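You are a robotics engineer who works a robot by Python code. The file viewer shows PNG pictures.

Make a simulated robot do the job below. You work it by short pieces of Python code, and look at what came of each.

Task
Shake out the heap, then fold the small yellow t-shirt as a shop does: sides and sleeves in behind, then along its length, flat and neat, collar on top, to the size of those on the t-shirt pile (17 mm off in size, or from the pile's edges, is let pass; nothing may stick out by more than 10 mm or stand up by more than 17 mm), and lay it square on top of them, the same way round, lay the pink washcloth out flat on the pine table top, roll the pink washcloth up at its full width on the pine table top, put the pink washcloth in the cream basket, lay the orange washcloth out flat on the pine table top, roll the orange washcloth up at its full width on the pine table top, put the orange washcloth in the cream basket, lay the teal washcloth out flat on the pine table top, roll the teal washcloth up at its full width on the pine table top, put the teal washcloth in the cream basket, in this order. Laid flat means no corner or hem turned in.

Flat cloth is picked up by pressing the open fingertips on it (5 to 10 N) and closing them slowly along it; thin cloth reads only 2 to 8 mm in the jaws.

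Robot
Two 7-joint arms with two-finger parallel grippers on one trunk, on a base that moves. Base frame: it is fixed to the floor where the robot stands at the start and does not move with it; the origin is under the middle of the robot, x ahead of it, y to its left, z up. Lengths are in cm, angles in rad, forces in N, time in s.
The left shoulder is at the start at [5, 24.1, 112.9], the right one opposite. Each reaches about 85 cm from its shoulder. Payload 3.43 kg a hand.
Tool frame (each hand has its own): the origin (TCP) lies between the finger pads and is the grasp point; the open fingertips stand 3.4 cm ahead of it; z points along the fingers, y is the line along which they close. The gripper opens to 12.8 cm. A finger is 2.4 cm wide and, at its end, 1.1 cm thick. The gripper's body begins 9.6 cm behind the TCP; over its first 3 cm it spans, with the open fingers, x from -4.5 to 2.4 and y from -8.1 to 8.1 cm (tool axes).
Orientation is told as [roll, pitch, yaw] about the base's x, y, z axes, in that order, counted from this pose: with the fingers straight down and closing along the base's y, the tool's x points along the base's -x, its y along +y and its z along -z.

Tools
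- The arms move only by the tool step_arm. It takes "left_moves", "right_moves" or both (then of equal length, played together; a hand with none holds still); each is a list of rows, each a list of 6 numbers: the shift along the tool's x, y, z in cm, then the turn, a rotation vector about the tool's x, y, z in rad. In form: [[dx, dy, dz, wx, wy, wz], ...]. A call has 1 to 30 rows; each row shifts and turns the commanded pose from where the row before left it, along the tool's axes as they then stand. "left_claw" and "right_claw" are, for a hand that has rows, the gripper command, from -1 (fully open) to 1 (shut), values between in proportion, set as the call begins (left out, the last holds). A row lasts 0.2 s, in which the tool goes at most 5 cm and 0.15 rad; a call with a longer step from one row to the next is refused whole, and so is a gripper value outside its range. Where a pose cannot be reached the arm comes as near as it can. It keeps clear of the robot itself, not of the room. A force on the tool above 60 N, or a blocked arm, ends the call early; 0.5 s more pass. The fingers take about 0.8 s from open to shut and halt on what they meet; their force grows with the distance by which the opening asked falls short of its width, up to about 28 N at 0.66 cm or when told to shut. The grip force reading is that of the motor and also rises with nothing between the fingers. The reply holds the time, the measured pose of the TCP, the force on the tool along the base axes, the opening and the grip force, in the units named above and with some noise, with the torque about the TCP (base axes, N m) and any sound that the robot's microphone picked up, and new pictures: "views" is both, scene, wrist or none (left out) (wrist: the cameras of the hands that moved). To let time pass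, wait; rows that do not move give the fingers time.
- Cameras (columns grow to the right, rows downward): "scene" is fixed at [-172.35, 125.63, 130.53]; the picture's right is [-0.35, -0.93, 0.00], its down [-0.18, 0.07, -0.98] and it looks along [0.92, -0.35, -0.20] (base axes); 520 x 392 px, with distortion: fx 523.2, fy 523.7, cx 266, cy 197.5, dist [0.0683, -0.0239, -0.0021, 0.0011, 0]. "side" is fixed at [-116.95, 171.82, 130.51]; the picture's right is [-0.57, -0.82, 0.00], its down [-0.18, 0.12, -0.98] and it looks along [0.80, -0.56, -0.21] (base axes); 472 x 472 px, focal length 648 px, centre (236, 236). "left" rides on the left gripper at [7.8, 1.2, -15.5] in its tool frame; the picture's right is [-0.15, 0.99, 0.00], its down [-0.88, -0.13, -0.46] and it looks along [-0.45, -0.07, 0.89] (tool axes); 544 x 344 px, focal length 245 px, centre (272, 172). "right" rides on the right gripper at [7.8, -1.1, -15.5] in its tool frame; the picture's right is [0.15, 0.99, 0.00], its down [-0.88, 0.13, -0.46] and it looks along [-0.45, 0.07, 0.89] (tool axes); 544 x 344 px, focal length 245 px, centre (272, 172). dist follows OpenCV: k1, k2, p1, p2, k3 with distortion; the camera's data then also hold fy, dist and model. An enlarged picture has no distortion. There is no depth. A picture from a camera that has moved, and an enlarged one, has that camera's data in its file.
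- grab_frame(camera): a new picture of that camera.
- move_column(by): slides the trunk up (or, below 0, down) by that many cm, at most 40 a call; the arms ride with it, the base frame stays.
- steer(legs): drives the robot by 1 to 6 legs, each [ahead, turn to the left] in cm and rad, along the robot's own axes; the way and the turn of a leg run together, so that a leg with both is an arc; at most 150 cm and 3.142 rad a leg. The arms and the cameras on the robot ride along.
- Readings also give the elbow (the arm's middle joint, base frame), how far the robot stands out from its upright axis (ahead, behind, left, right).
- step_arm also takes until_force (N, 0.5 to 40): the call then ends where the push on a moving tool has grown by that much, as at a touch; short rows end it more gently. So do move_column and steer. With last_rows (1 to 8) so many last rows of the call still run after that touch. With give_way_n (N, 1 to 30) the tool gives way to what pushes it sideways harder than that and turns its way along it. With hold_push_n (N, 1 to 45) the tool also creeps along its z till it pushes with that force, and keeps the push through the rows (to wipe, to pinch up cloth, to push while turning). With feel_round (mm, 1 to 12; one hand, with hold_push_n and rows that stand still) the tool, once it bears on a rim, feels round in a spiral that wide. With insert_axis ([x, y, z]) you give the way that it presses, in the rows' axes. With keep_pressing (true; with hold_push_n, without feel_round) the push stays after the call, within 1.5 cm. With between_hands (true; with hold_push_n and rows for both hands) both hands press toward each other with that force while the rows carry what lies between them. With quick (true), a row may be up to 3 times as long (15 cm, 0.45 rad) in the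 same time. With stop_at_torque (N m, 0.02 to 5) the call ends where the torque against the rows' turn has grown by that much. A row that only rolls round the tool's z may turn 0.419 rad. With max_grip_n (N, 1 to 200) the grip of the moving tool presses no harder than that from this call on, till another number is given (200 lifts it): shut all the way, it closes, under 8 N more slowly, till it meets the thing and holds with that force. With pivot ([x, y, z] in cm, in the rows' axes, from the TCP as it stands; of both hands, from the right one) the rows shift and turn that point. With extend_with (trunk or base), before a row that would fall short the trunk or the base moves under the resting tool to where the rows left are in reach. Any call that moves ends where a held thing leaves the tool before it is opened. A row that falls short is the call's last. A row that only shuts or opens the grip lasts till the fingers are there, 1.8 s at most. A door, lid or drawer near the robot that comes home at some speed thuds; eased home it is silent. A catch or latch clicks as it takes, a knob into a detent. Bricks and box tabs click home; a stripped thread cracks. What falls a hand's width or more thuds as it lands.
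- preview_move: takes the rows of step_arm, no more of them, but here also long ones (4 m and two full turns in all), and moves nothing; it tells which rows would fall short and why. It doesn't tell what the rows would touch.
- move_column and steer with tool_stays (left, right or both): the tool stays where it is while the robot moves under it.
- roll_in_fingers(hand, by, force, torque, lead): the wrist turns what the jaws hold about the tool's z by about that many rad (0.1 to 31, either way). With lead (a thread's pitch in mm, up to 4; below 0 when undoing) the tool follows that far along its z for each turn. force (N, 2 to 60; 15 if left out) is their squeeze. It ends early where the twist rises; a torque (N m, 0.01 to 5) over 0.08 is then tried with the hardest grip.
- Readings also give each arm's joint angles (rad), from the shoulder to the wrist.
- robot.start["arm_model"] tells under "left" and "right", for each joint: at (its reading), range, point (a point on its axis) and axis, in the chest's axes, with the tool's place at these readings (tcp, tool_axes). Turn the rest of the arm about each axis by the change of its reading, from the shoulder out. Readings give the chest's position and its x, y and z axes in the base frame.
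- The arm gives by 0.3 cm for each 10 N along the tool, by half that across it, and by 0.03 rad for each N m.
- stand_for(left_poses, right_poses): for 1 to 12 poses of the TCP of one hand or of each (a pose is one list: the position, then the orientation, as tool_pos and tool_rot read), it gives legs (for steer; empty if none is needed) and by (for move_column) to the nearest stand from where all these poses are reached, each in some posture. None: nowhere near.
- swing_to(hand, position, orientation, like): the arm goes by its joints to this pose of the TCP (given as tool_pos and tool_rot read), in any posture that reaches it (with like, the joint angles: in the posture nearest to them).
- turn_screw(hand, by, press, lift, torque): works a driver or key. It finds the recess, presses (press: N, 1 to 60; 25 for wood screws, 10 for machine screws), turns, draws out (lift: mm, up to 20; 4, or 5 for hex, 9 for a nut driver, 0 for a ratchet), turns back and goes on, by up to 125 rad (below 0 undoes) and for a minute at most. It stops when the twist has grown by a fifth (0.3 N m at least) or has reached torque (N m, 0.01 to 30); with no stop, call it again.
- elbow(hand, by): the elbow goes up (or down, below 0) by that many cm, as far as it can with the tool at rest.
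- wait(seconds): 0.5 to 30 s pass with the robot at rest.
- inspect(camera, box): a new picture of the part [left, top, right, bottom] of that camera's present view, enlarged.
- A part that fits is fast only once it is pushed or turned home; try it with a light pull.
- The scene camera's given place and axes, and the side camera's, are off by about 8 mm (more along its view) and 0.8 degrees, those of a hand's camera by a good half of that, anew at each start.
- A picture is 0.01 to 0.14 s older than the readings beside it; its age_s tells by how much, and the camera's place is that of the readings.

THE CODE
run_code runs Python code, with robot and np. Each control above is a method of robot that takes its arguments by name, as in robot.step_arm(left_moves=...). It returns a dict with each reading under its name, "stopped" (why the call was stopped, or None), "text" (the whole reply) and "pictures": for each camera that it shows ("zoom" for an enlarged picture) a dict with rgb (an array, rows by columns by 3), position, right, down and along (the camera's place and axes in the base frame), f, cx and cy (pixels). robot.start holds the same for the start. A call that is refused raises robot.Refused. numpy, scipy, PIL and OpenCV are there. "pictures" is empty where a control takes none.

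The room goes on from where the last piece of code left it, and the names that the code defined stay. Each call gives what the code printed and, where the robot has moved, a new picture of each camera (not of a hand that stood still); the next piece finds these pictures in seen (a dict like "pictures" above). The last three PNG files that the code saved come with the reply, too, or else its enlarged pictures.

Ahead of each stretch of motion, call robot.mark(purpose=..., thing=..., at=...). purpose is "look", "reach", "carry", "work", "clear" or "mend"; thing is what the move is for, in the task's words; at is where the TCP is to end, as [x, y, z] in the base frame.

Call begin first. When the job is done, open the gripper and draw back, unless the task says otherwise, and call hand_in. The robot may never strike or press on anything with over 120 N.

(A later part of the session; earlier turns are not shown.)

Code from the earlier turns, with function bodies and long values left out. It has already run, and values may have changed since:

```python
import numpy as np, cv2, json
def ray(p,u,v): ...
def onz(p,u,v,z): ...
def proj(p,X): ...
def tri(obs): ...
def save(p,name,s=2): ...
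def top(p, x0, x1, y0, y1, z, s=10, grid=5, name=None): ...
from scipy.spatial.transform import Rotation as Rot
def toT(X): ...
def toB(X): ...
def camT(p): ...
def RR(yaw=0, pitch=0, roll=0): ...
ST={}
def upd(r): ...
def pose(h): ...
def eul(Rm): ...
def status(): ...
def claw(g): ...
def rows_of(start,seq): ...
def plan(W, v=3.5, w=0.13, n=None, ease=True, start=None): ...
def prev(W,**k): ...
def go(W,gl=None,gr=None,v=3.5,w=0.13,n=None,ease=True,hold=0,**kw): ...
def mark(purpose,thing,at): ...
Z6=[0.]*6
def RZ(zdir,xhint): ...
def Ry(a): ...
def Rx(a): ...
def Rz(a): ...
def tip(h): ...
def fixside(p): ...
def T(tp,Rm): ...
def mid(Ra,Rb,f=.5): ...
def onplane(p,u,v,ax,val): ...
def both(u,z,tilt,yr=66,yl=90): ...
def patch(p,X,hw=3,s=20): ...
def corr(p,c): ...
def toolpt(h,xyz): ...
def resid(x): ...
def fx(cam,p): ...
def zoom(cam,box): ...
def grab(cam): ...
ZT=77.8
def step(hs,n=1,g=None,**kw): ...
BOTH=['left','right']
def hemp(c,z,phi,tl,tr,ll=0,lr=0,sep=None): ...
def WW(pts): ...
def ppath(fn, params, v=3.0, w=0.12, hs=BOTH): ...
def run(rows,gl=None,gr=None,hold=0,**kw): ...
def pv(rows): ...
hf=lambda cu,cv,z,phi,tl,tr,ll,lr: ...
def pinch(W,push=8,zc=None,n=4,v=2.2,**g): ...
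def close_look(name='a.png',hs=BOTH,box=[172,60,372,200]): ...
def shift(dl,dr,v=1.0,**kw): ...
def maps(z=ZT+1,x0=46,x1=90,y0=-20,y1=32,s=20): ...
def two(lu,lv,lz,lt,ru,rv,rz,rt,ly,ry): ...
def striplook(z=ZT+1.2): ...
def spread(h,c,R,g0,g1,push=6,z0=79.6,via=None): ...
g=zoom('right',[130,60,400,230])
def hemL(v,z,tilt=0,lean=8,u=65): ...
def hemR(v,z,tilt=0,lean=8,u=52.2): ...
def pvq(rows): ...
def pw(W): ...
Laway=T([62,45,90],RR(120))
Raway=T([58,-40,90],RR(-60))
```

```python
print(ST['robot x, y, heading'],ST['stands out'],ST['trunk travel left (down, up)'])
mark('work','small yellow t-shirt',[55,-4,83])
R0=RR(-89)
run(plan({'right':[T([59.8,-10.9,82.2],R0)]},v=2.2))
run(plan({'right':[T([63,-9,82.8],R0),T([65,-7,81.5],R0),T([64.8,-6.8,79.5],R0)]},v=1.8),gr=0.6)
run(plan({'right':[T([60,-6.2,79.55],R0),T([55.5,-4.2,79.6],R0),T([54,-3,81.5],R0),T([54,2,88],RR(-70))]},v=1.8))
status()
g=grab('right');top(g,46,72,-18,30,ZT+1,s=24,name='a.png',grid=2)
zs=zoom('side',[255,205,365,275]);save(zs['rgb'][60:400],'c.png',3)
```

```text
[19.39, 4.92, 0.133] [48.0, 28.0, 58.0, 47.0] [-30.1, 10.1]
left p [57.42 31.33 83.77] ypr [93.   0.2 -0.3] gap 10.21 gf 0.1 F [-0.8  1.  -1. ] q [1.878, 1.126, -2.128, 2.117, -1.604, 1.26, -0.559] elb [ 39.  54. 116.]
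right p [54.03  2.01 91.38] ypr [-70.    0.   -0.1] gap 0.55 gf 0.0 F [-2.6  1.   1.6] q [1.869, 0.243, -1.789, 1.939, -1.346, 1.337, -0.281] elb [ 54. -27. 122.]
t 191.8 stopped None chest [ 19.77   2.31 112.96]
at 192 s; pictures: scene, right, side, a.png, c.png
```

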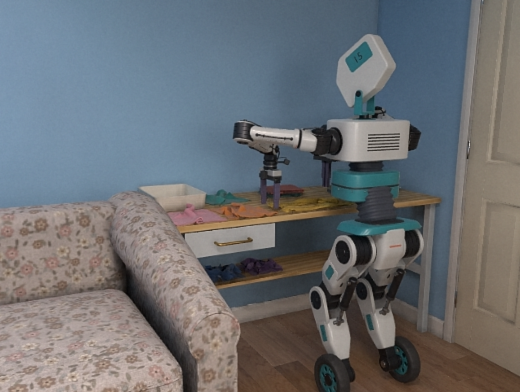

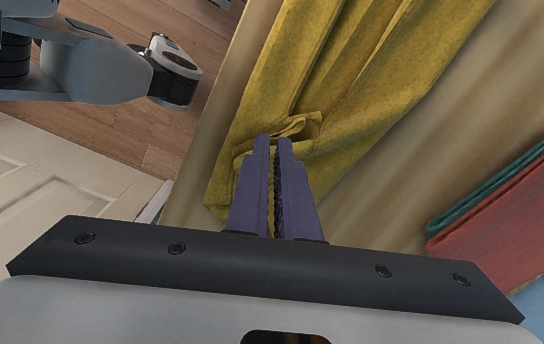

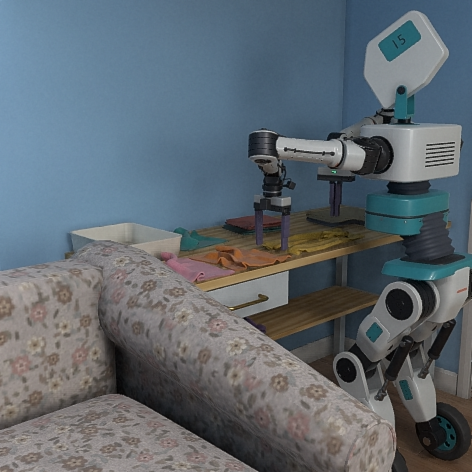

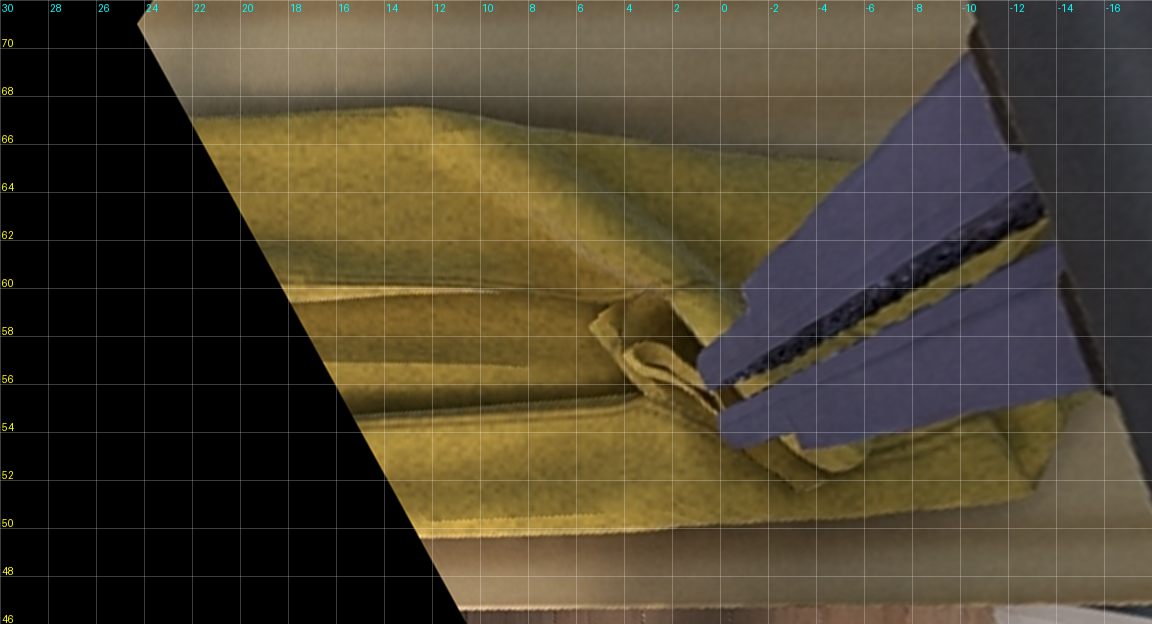

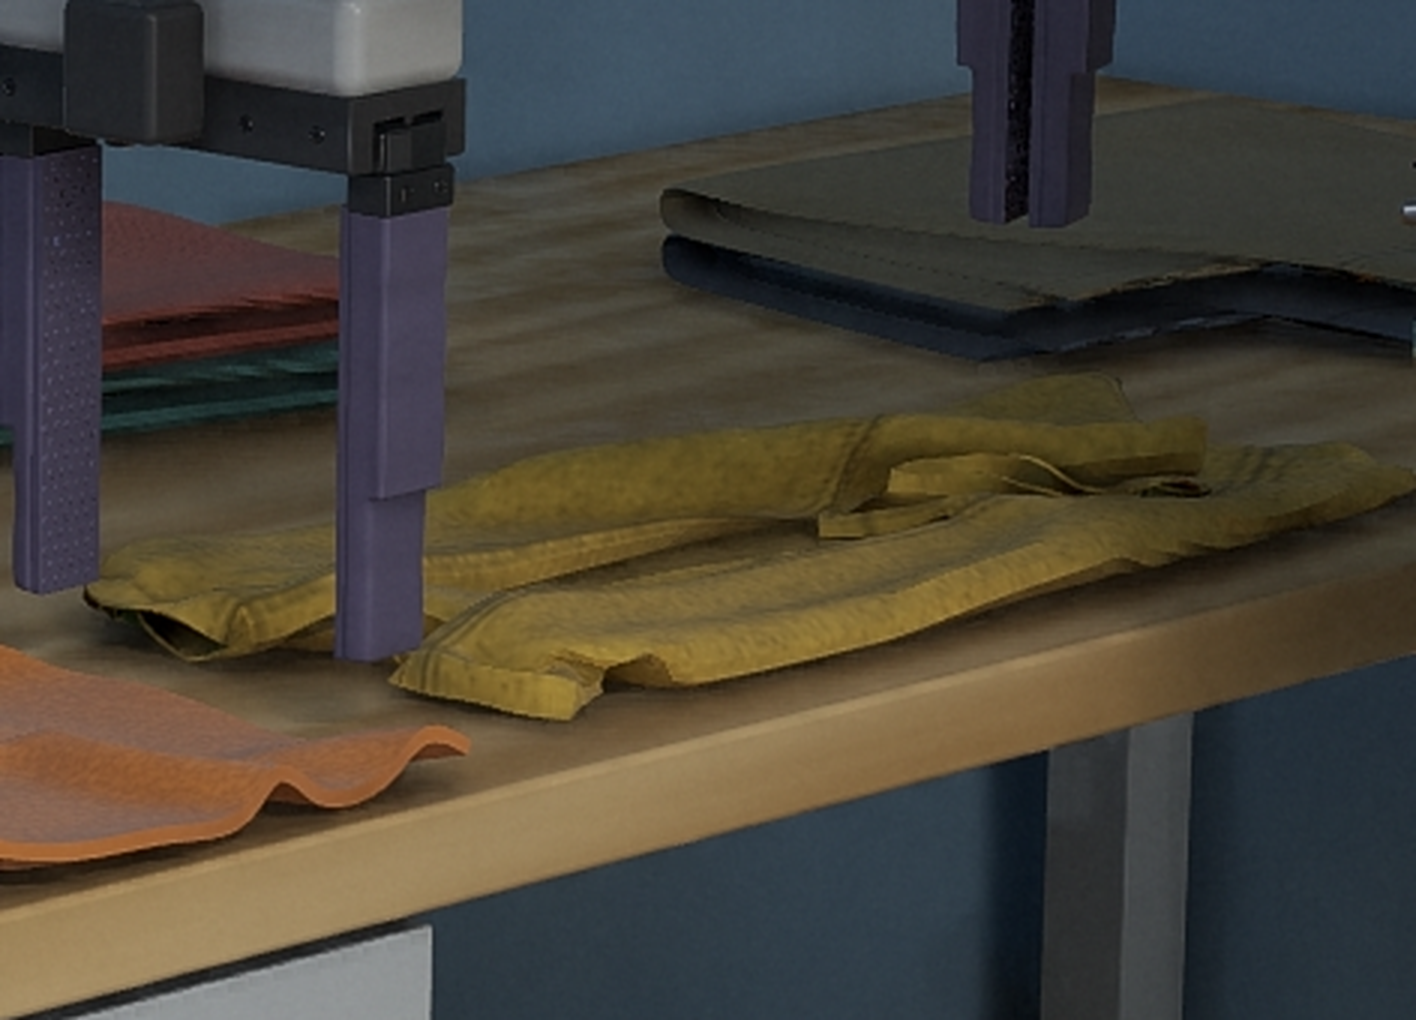

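```python
status()
mark('look','small yellow t-shirt',[59,-6,93])
run(plan({'right':[T([59,-6,90],RR(-90))]},v=3),gr=12.5)
status()
g=zoom('right',[150,20,400,235]);top(g,46,72,-18,16,ZT+1,s=32,name='a.png',grid=2);save(g,'b.png',2)
zs=zoom('side',[285,205,365,265]);save(zs['rgb'],'c.png',3)
```

```text
left p [57.42 31.33 83.77] ypr [93.   0.2 -0.3] gap 10.21 gf 0.1 F [-0.8  1.  -1. ] q [1.878, 1.126, -2.128, 2.117, -1.604, 1.26, -0.559] elb [ 39.  54. 116.]
right p [54.03  2.01 91.38] ypr [-70.    0.   -0.1] gap 0.55 gf 0.0 F [-2.6  1.   1.6] q [1.869, 0.243, -1.789, 1.939, -1.346, 1.337, -0.281] elb [ 54. -27. 122.]
t 191.8 stopped None chest [ 19.77   2.31 112.96]
left p [57.42 31.33 83.78] ypr [93.   0.2 -0.3] gap 10.21 gf 0.1 F [-0.7  0.3 -1.3] q [1.878, 1.127, -2.128, 2.117, -1.604, 1.26, -0.559] elb [ 39.  54. 116.]
right p [58.96 -6.04 93.42] ypr [-90.1   0.   -0.1] gap 12.54 gf 0.0 F [-2.8 -0.2  1.5] q [1.911, 0.494, -1.82, 1.936, -1.316, 1.391, -0.187] elb [ 52. -35. 122.]
t 193.4 stopped None chest [ 19.76   2.3  112.96]
at 193 s; pictures: scene, right, side, a.png, b.png, c.png
```

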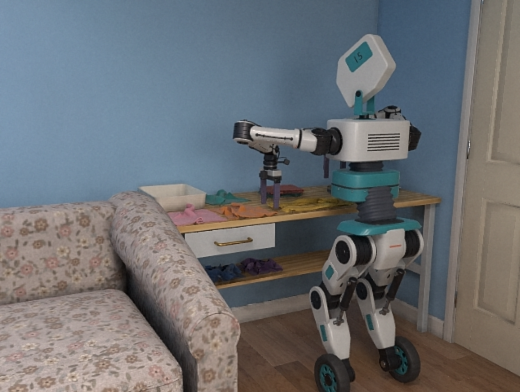

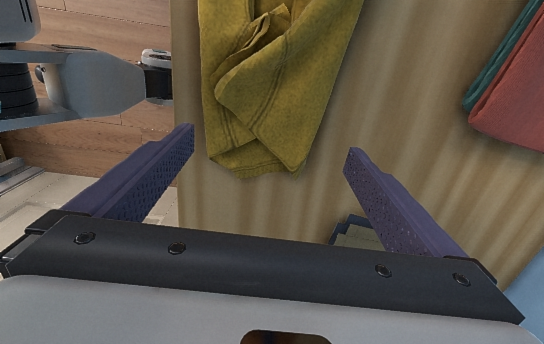

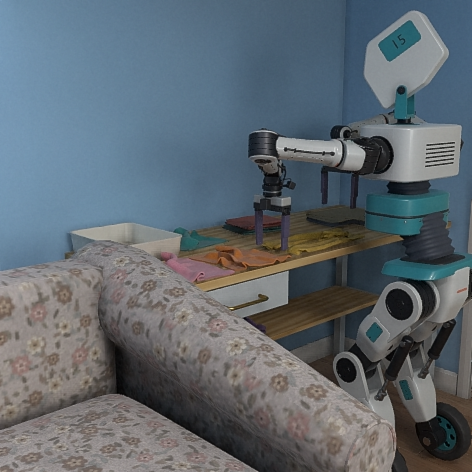

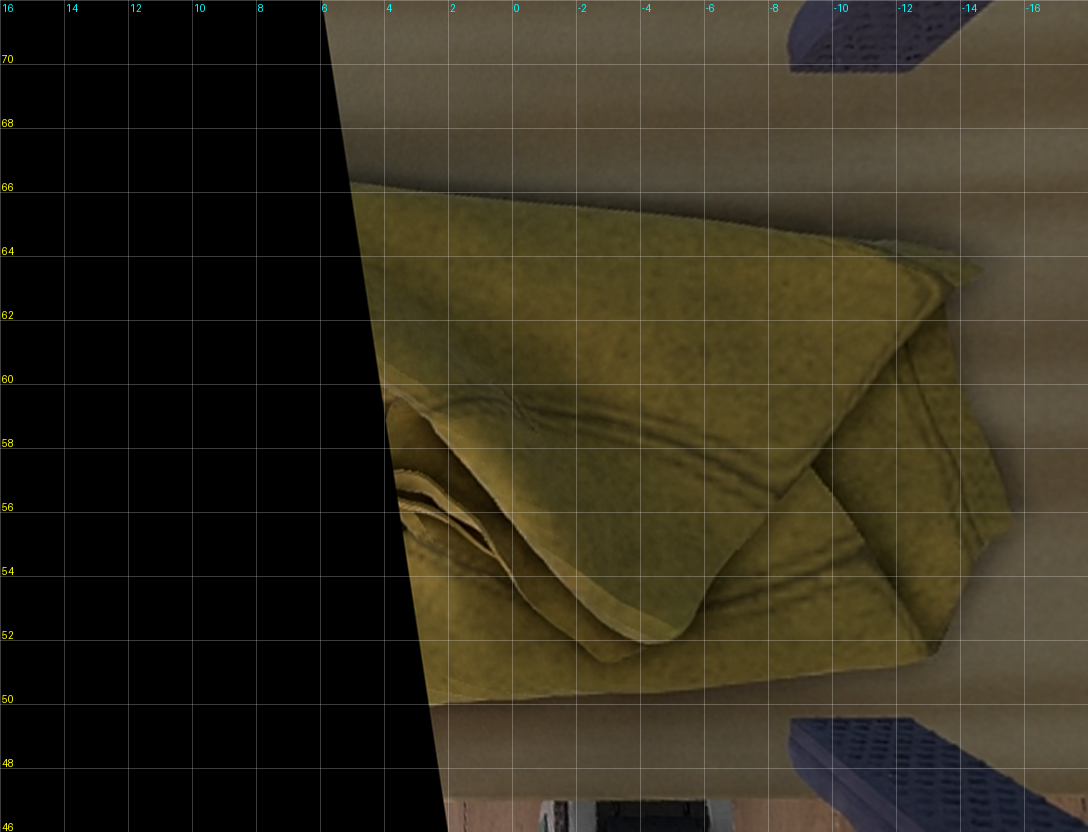

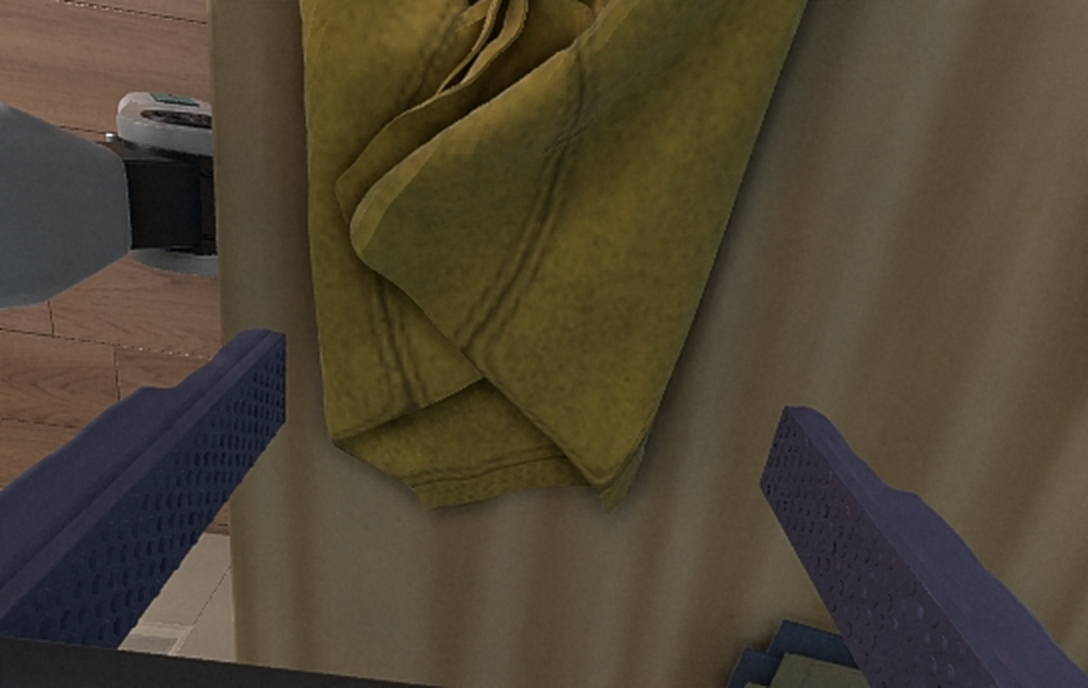

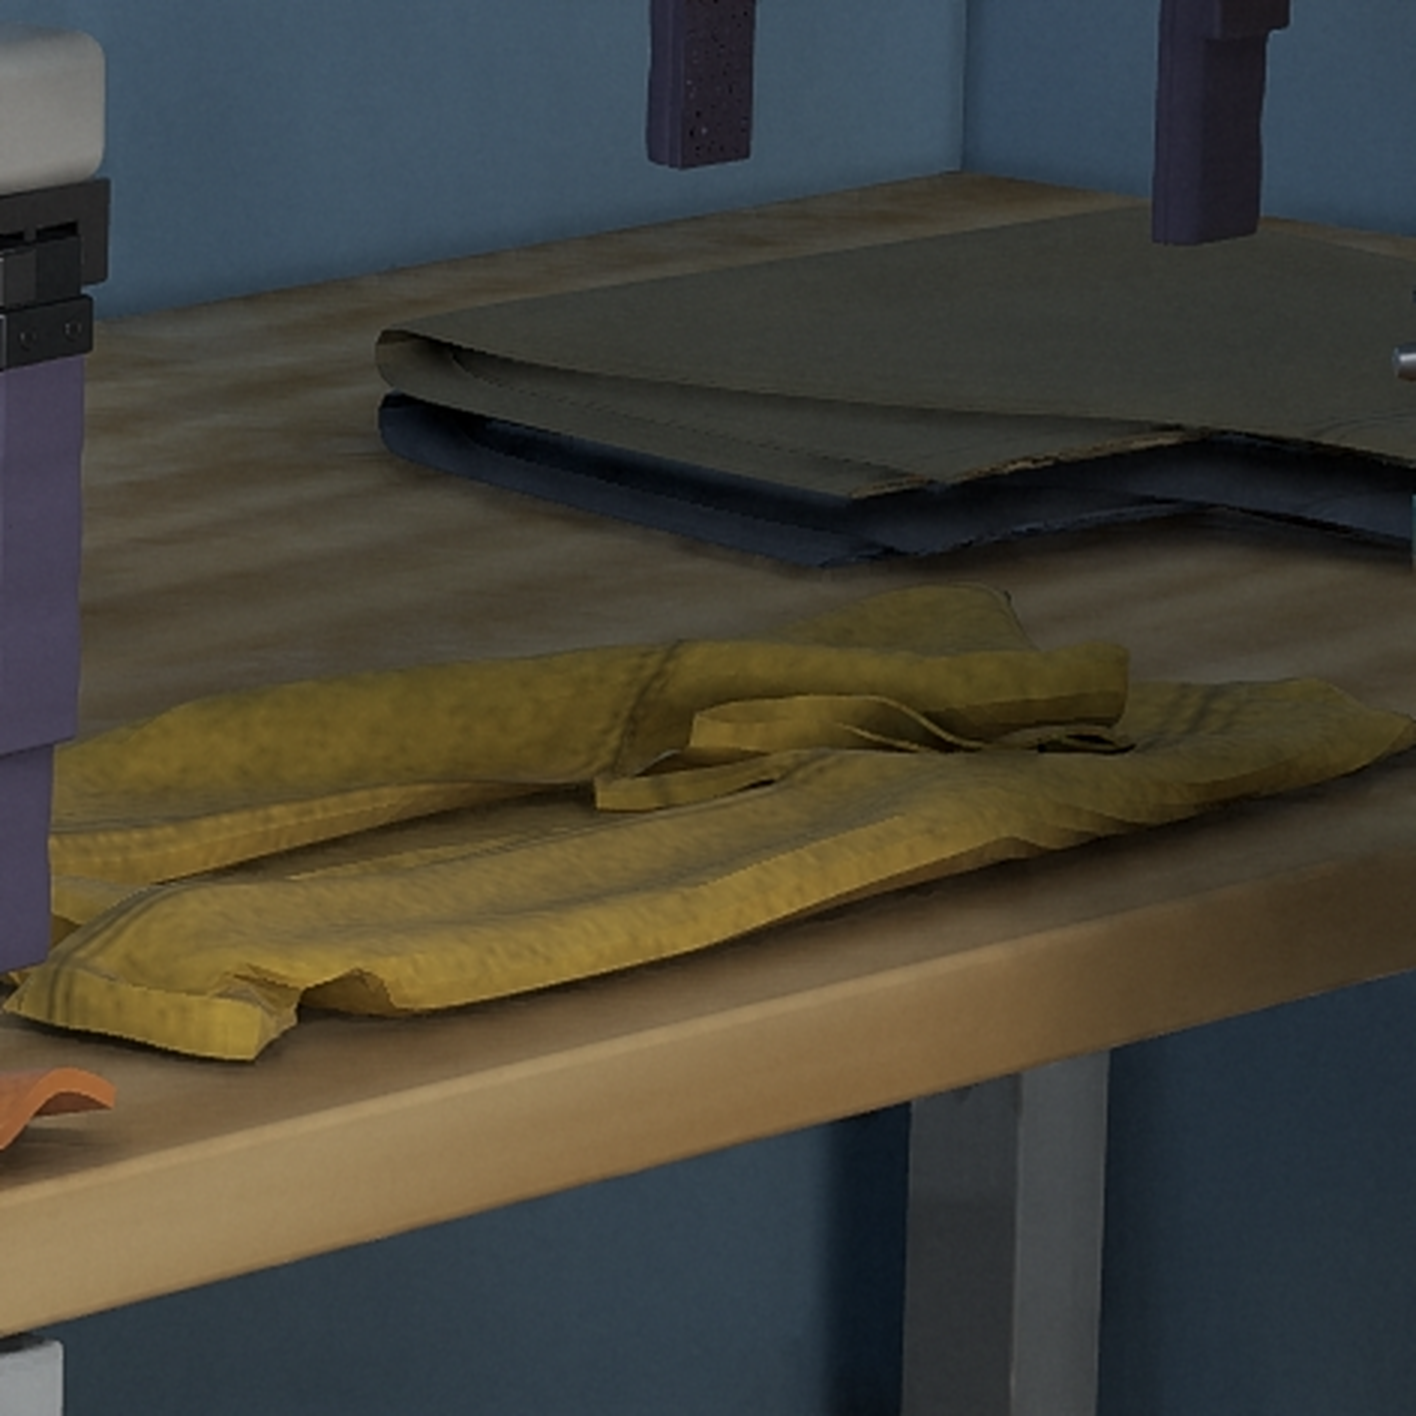

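```python
yaw=-106;d=np.array([np.cos(np.radians(-16)),np.sin(np.radians(-16)),0])
pin=np.array([52.6,-2.5,0])
def Rsp(t): return Rz(-16)@Ry(-t)@RR(-90)   # t>0: far finger higher
print(Rsp(2))
def sp(gap,z,t,off=0): 
    c=pin+d*(gap/2+off);return T([c[0],c[1],z],Rsp(t))
mark('mend','small yellow t-shirt',[56,-3.5,82.4])
run(plan({'right':[sp(7.2,84,1,-0.9),sp(7.2,80.6,1,-0.9),sp(7.2,80.1,1,0),sp(7.2,79.6,1,0)]},v=2.2),gr=7.2)
step(['right'],4,hold_push_n=7)
status();print(tip('right'))
g=zoom('right',[130,10,420,220]);top(g,46,72,-18,10,ZT+1.2,s=32,name='a.png',grid=2)
zs=zoom('side',[285,205,365,265]);save(zs['rgb'],'c.png',2)
```

```text
[[ 0.28  0.96  0.03]
 [ 0.96 -0.28 -0.01]
 [-0.    0.03 -1.  ]]
left p [57.41 31.31 83.8 ] ypr [93.   0.2 -0.3] gap 10.21 gf 0.0 F [-0.6  0.8 -1.5] q [1.88, 1.127, -2.128, 2.119, -1.604, 1.262, -0.557] elb [ 39.  54. 116.]
right p [56.09 -3.49 82.52] ypr [-106.1    0.1    1.1] gap 7.22 gf 0.0 F [-3.7 -0.1  2.5] q [1.761, 0.363, -1.998, 1.99, -1.567, 1.176, 0.302] elb [ 54. -31. 118.]
t 196.6 stopped None chest [ 19.76   2.3  112.9 ]
[56.15 -3.5  79.12]
at 197 s; pictures: scene, right, side, a.png, c.png
```

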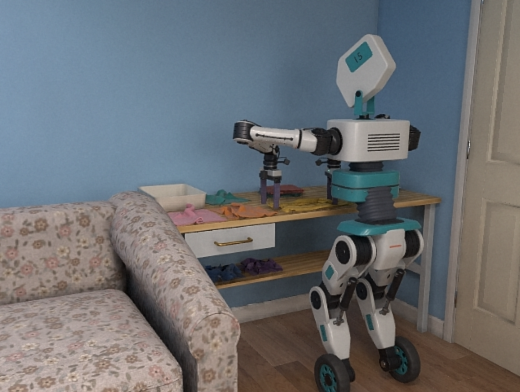

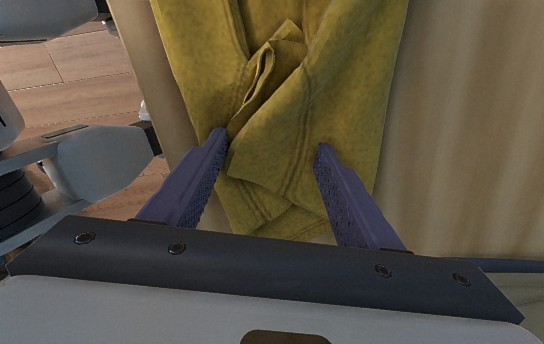

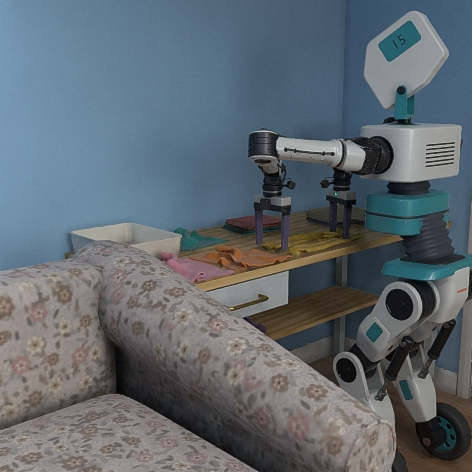

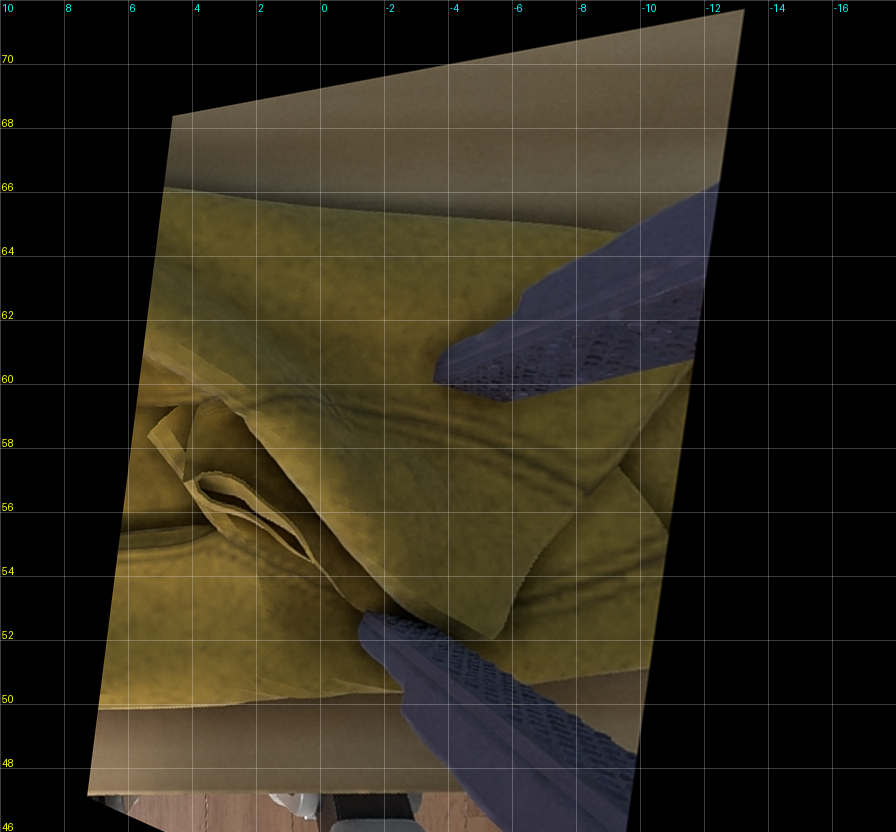

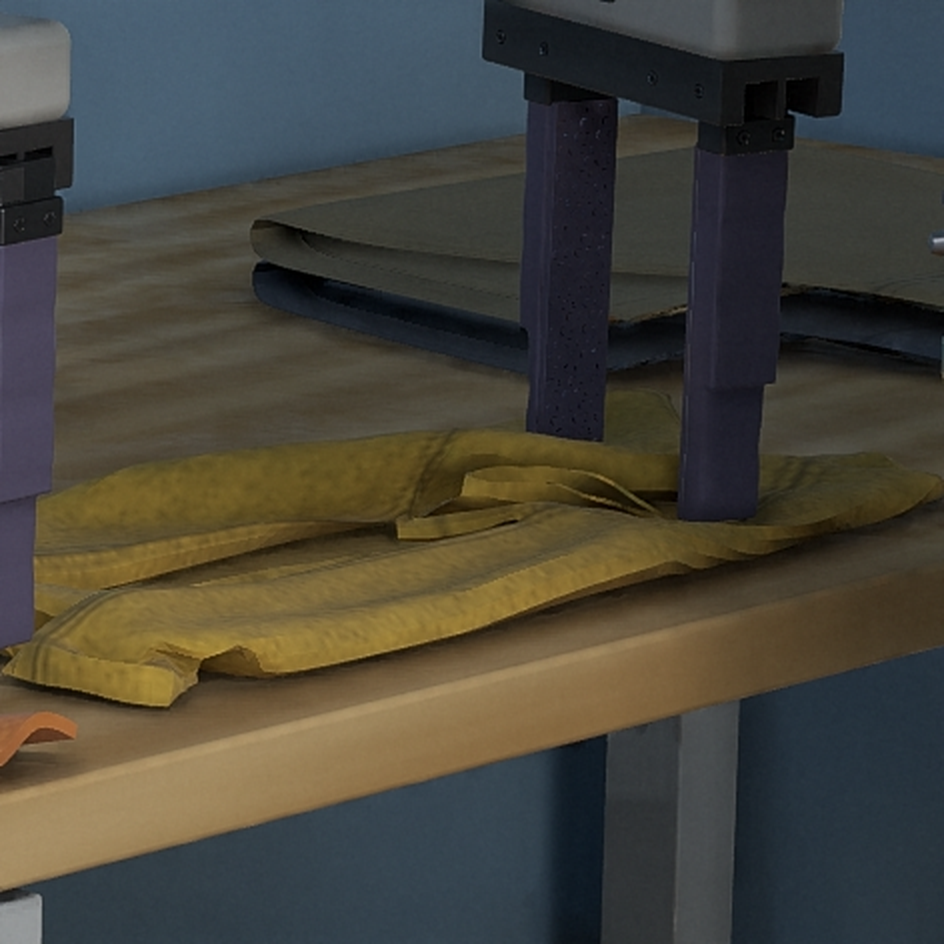

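```python
def spreadstep(h,g1,dirv,push=6,dt=0.0,pre=1):
    g0=ST[h+'_finger_gap'];p,Rm=pose(h);dl=Rm.T@(np.array(dirv)*(g1-g0)/2)
    ax=Rm.T@np.cross([0,0,1],dirv)*(-np.radians(dt))
    rows=[[*(dl*f),*(ax*f)] for f in (0.5,0.5)]
    rows=[Z6]*0+[[float(x) for x in r] for r in rows]+[Z6]
    kw={h+'_moves':rows,h+'_claw':claw(g1)}
    if push: kw['hold_push_n']=push
    r=upd(robot.step_arm(**kw));print(tip(h).round(2),ST[h+'_ft_force'],ST[h+'_finger_gap'],r['stopped'])
step(['right'],2,hold_push_n=7)
spreadstep('right',9.8,d,push=7,dt=-0.5)
g=zoom('right',[130,10,420,220]);top(g,46,72,-18,10,ZT+1.2,s=32,name='a.png',grid=2)
zs=zoom('side',[285,205,365,265]);save(zs['rgb'],'c.png',2)
```

```text
[57.29 -3.79 78.96] [-3.4, 1.1, 3.0] 9.85 None
at 198 s; pictures: scene, right, side, a.png, c.png
```

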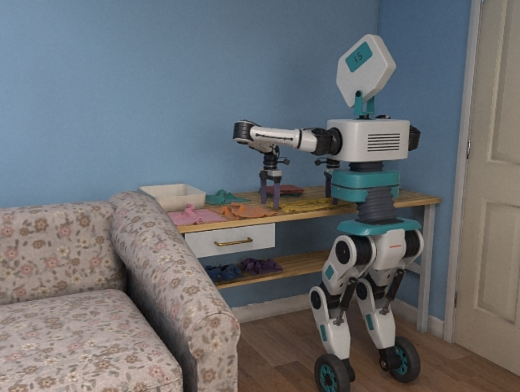

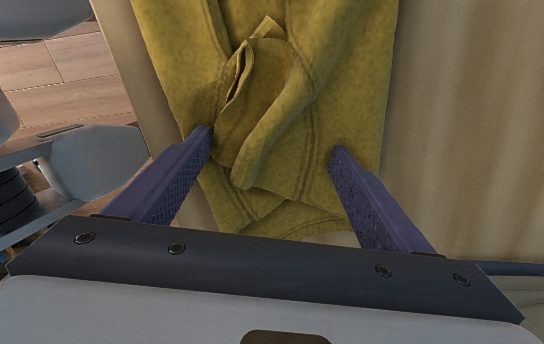

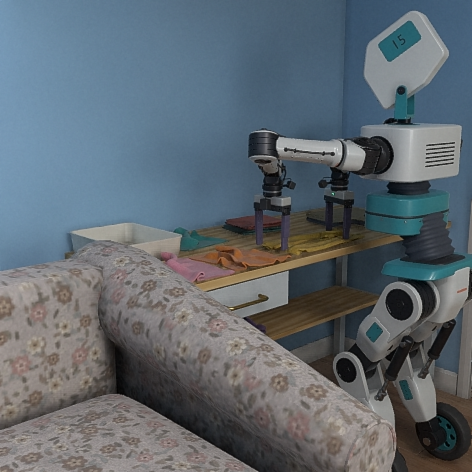

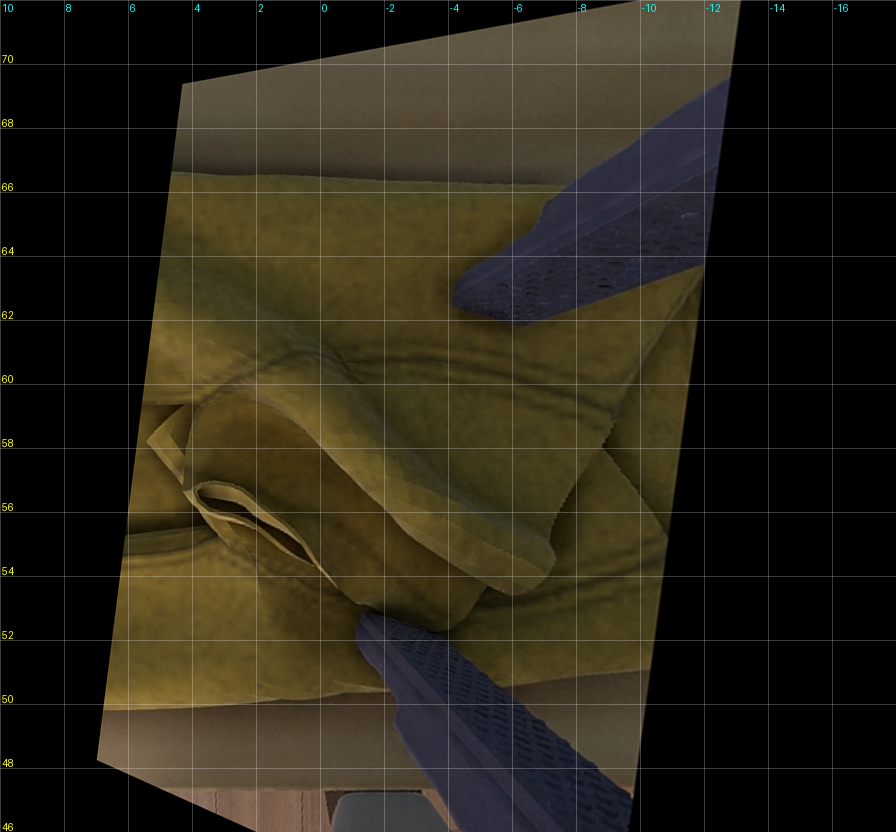

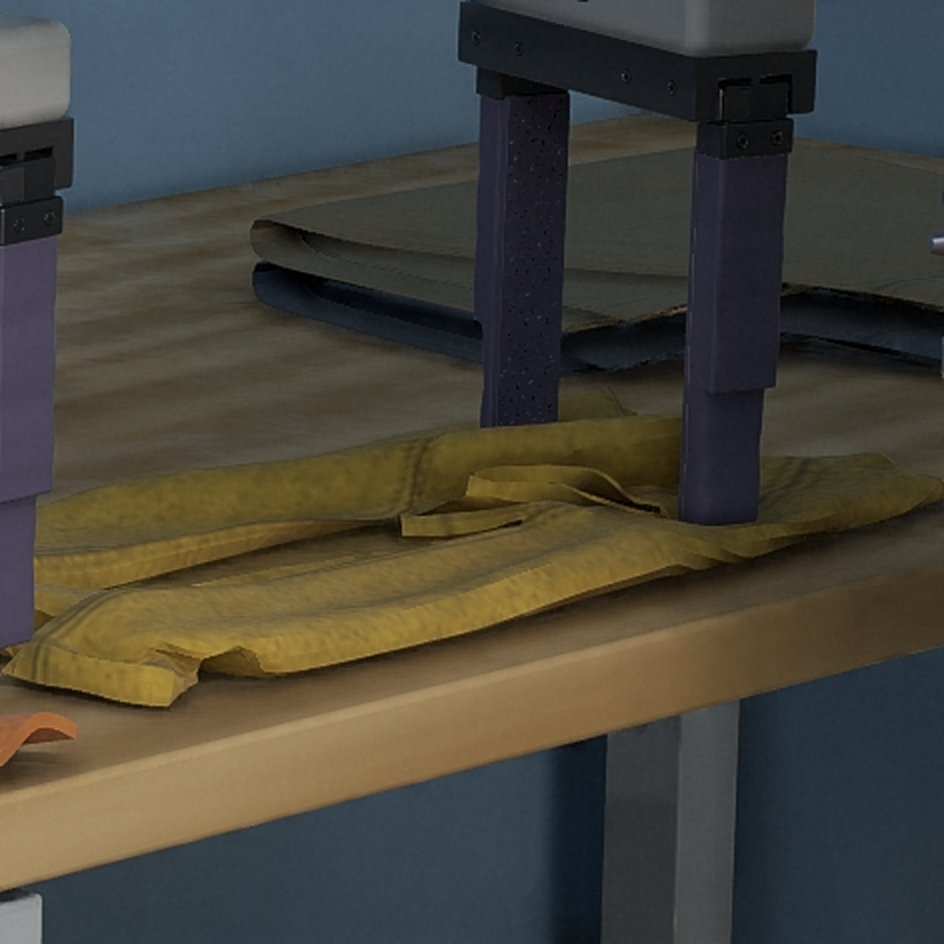

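```python
spreadstep('right',12.8,d,push=7,dt=-1.6)
g=zoom('right',[130,10,420,220]);top(g,46,72,-18,10,ZT+1.2,s=32,name='a.png',grid=2)
zs=zoom('side',[285,205,365,265]);save(zs['rgb'],'c.png',2)
```

```text
[58.68 -4.18 78.92] [-3.3, 0.1, 2.2] 12.81 None
at 199 s; pictures: scene, right, side, a.png, c.png
```

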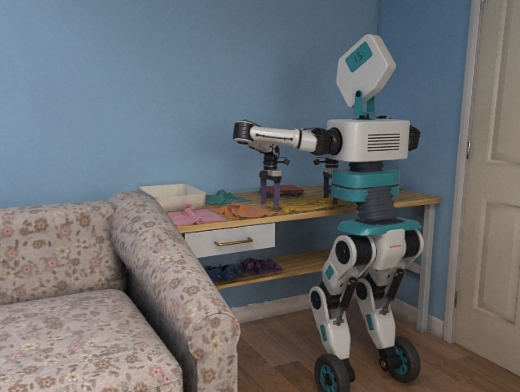

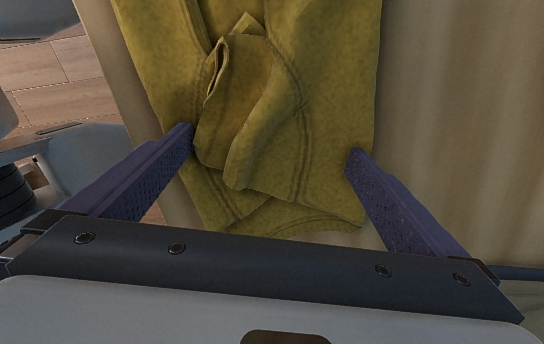

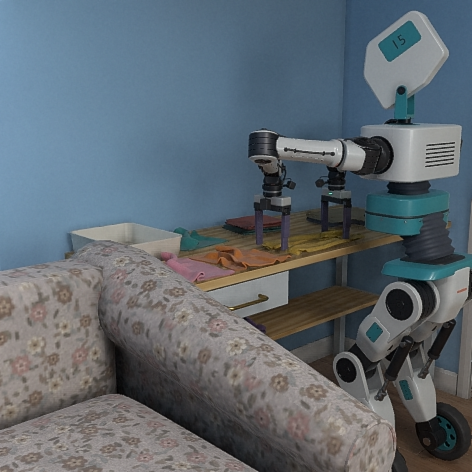

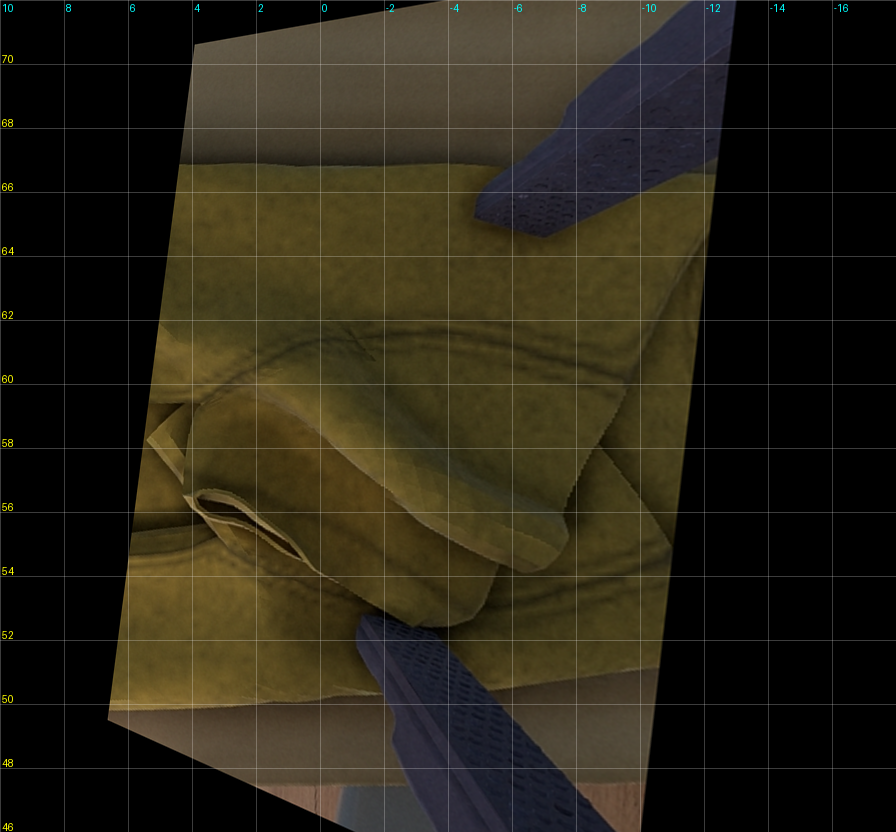

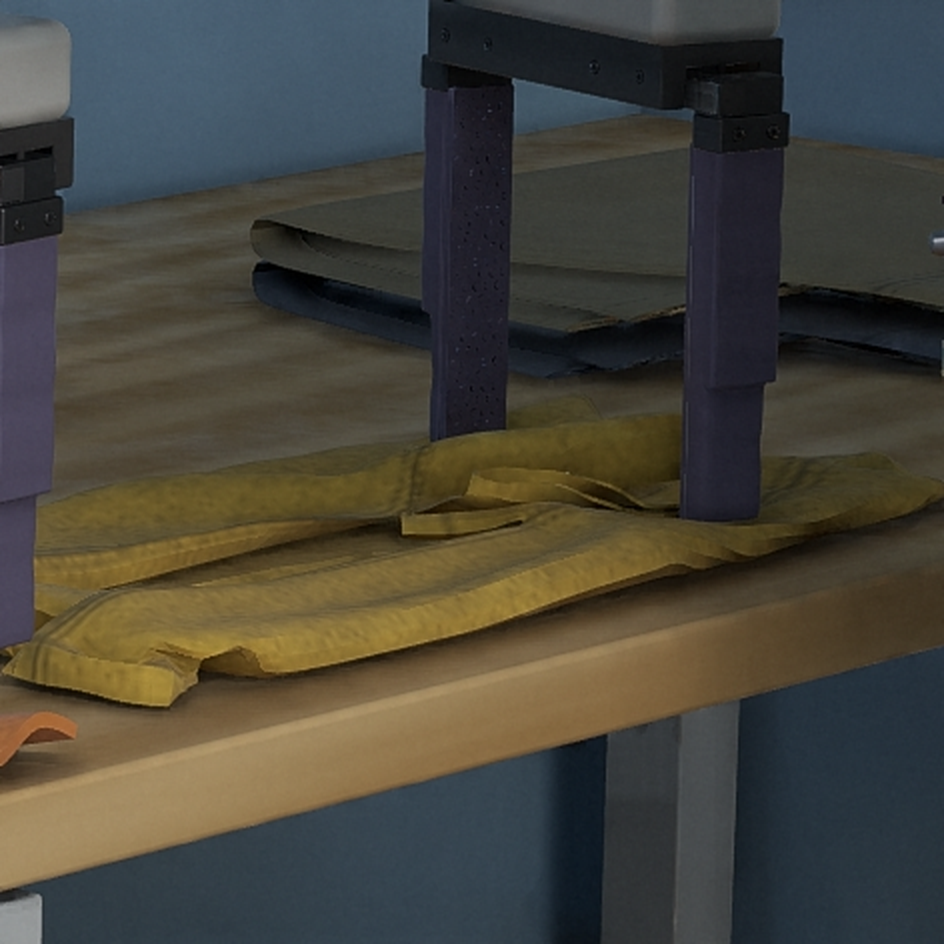

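```python
pin=np.array([53.5,-2.9,0])
p,Rm=pose('right')
run(plan({'right':[(p+[0,0,3.2],Rm)]},v=2.2))
run(plan({'right':[sp(8,82.3,-1),sp(8,81.5,-1,-0.3),sp(8,79.6,-1),sp(8,78.7,-1)]},v=1.2),gr=8,hold=1)
status();print(tip('right'))
g=zoom('right',[130,10,420,220]);top(g,46,72,-18,10,ZT+1.2,s=32,name='a.png',grid=2)
```

```text
left p [57.41 31.31 83.81] ypr [93.   0.2 -0.3] gap 10.21 gf 0.0 F [-0.9  1.4  0.2] q [1.88, 1.127, -2.128, 2.119, -1.604, 1.262, -0.557] elb [ 39.  54. 116.]
right p [57.42 -4.05 82.11] ypr [-106.2   -0.2   -0.9] gap 7.92 gf 0.2 F [-2.8 -0.   2.8] q [1.73, 0.384, -1.983, 1.923, -1.531, 1.192, 0.208] elb [ 54. -32. 117.]
t 201.6 stopped None chest [ 19.75   2.3  112.91]
[57.36 -4.04 78.71]
at 202 s; pictures: scene, right, side, a.png
```

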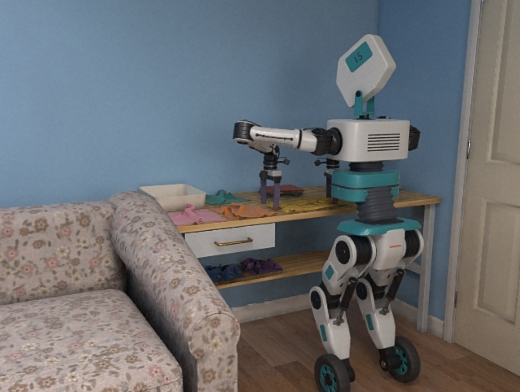

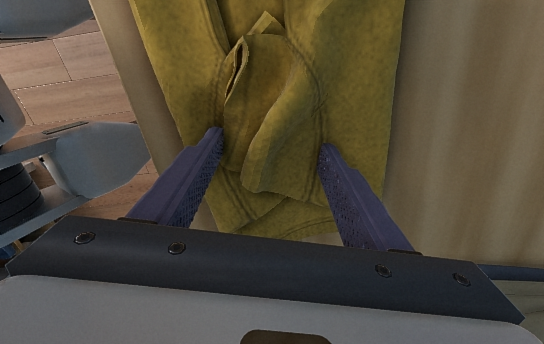

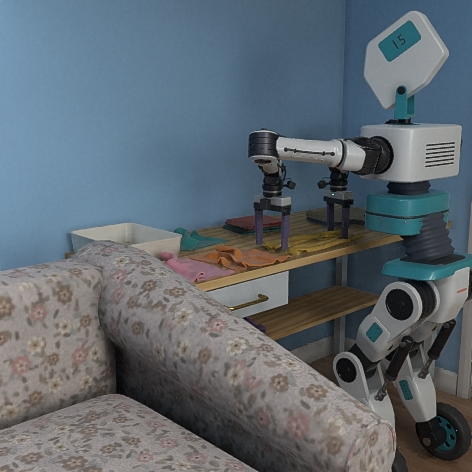

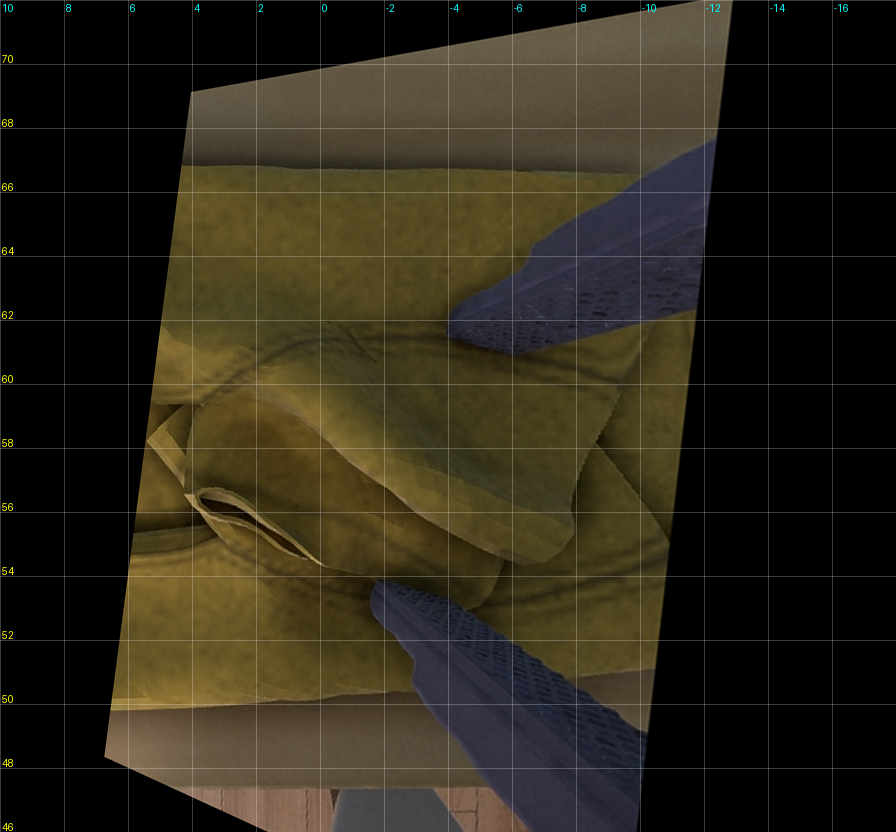

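```python
shift(None,[0,0,-0.33],v=1,hold=2)
print(tip('right').round(2),ST['right_ft_force'],ST['right_wrist_torque'])
save(zoom('right',[180,70,340,200]),'a.png',2)
zs=zoom('side',[315,220,355,250]);save(zs['rgb'],'c.png',2)
```

```text
[57.4  -4.   78.58] [-2.2, 0.4, 8.5] [-0.23, -0.85, 0.05]
at 203 s; pictures: scene, side, a.png, c.png
```

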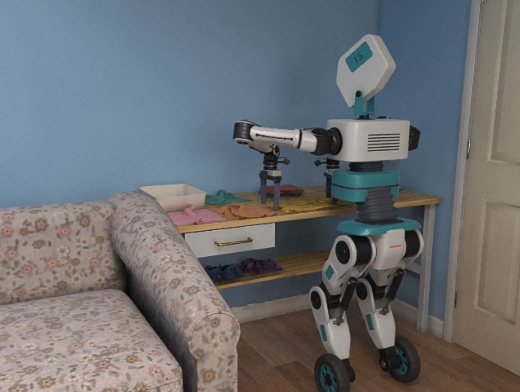

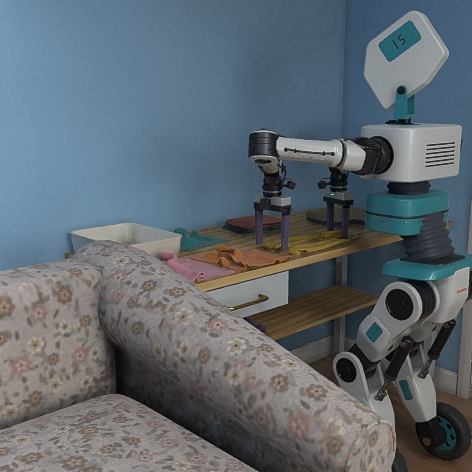

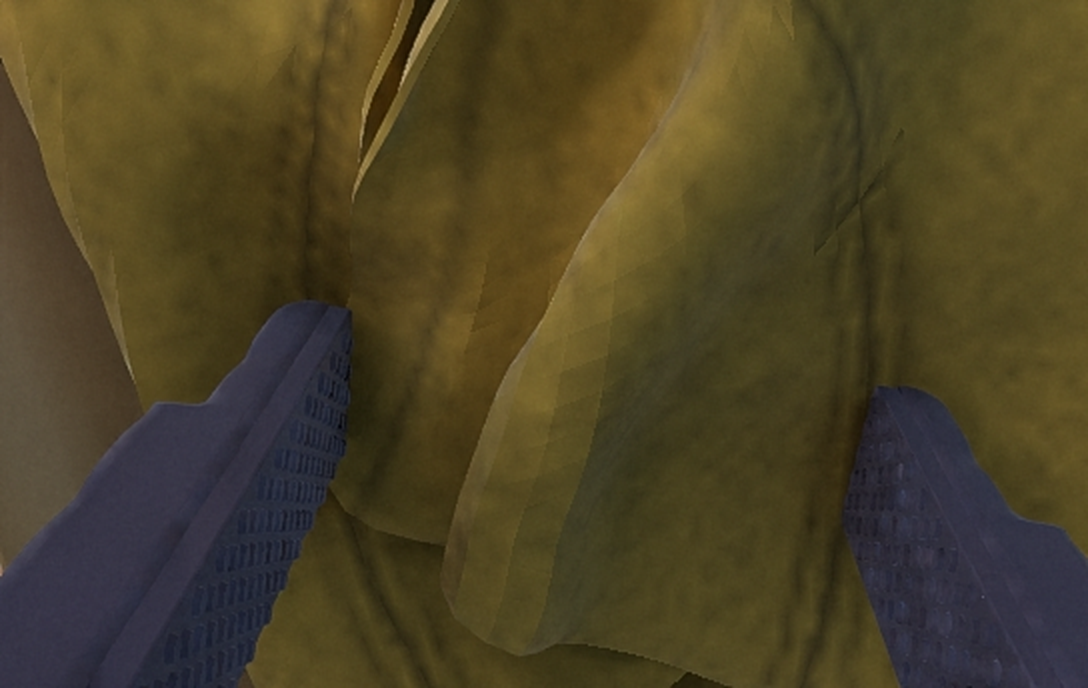

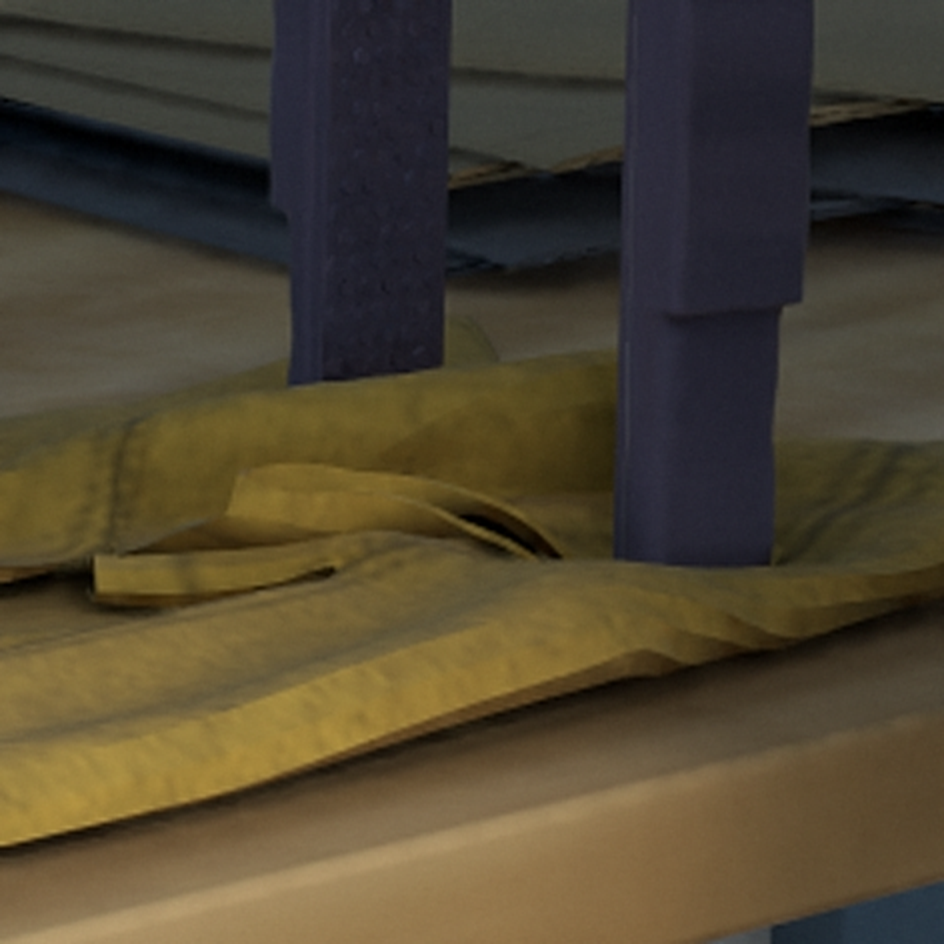

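```python
spreadstep('right',9.7,d,push=0,dt=-0.6)
spreadstep('right',11.5,d,push=0,dt=-0.6)
g=zoom('right',[130,10,420,230]);top(g,46,72,-18,10,ZT+1.2,s=32,name='a.png',grid=2)
zs=zoom('side',[285,205,365,265]);save(zs['rgb'],'c.png',2)
```

```text
[58.06 -4.14 78.59] [-4.9, 1.1, 8.9] 9.66 None
[59.01 -4.41 78.63] [-4.5, 0.0, 10.0] 11.4 None
at 205 s; pictures: scene, right, side, a.png, c.png
```

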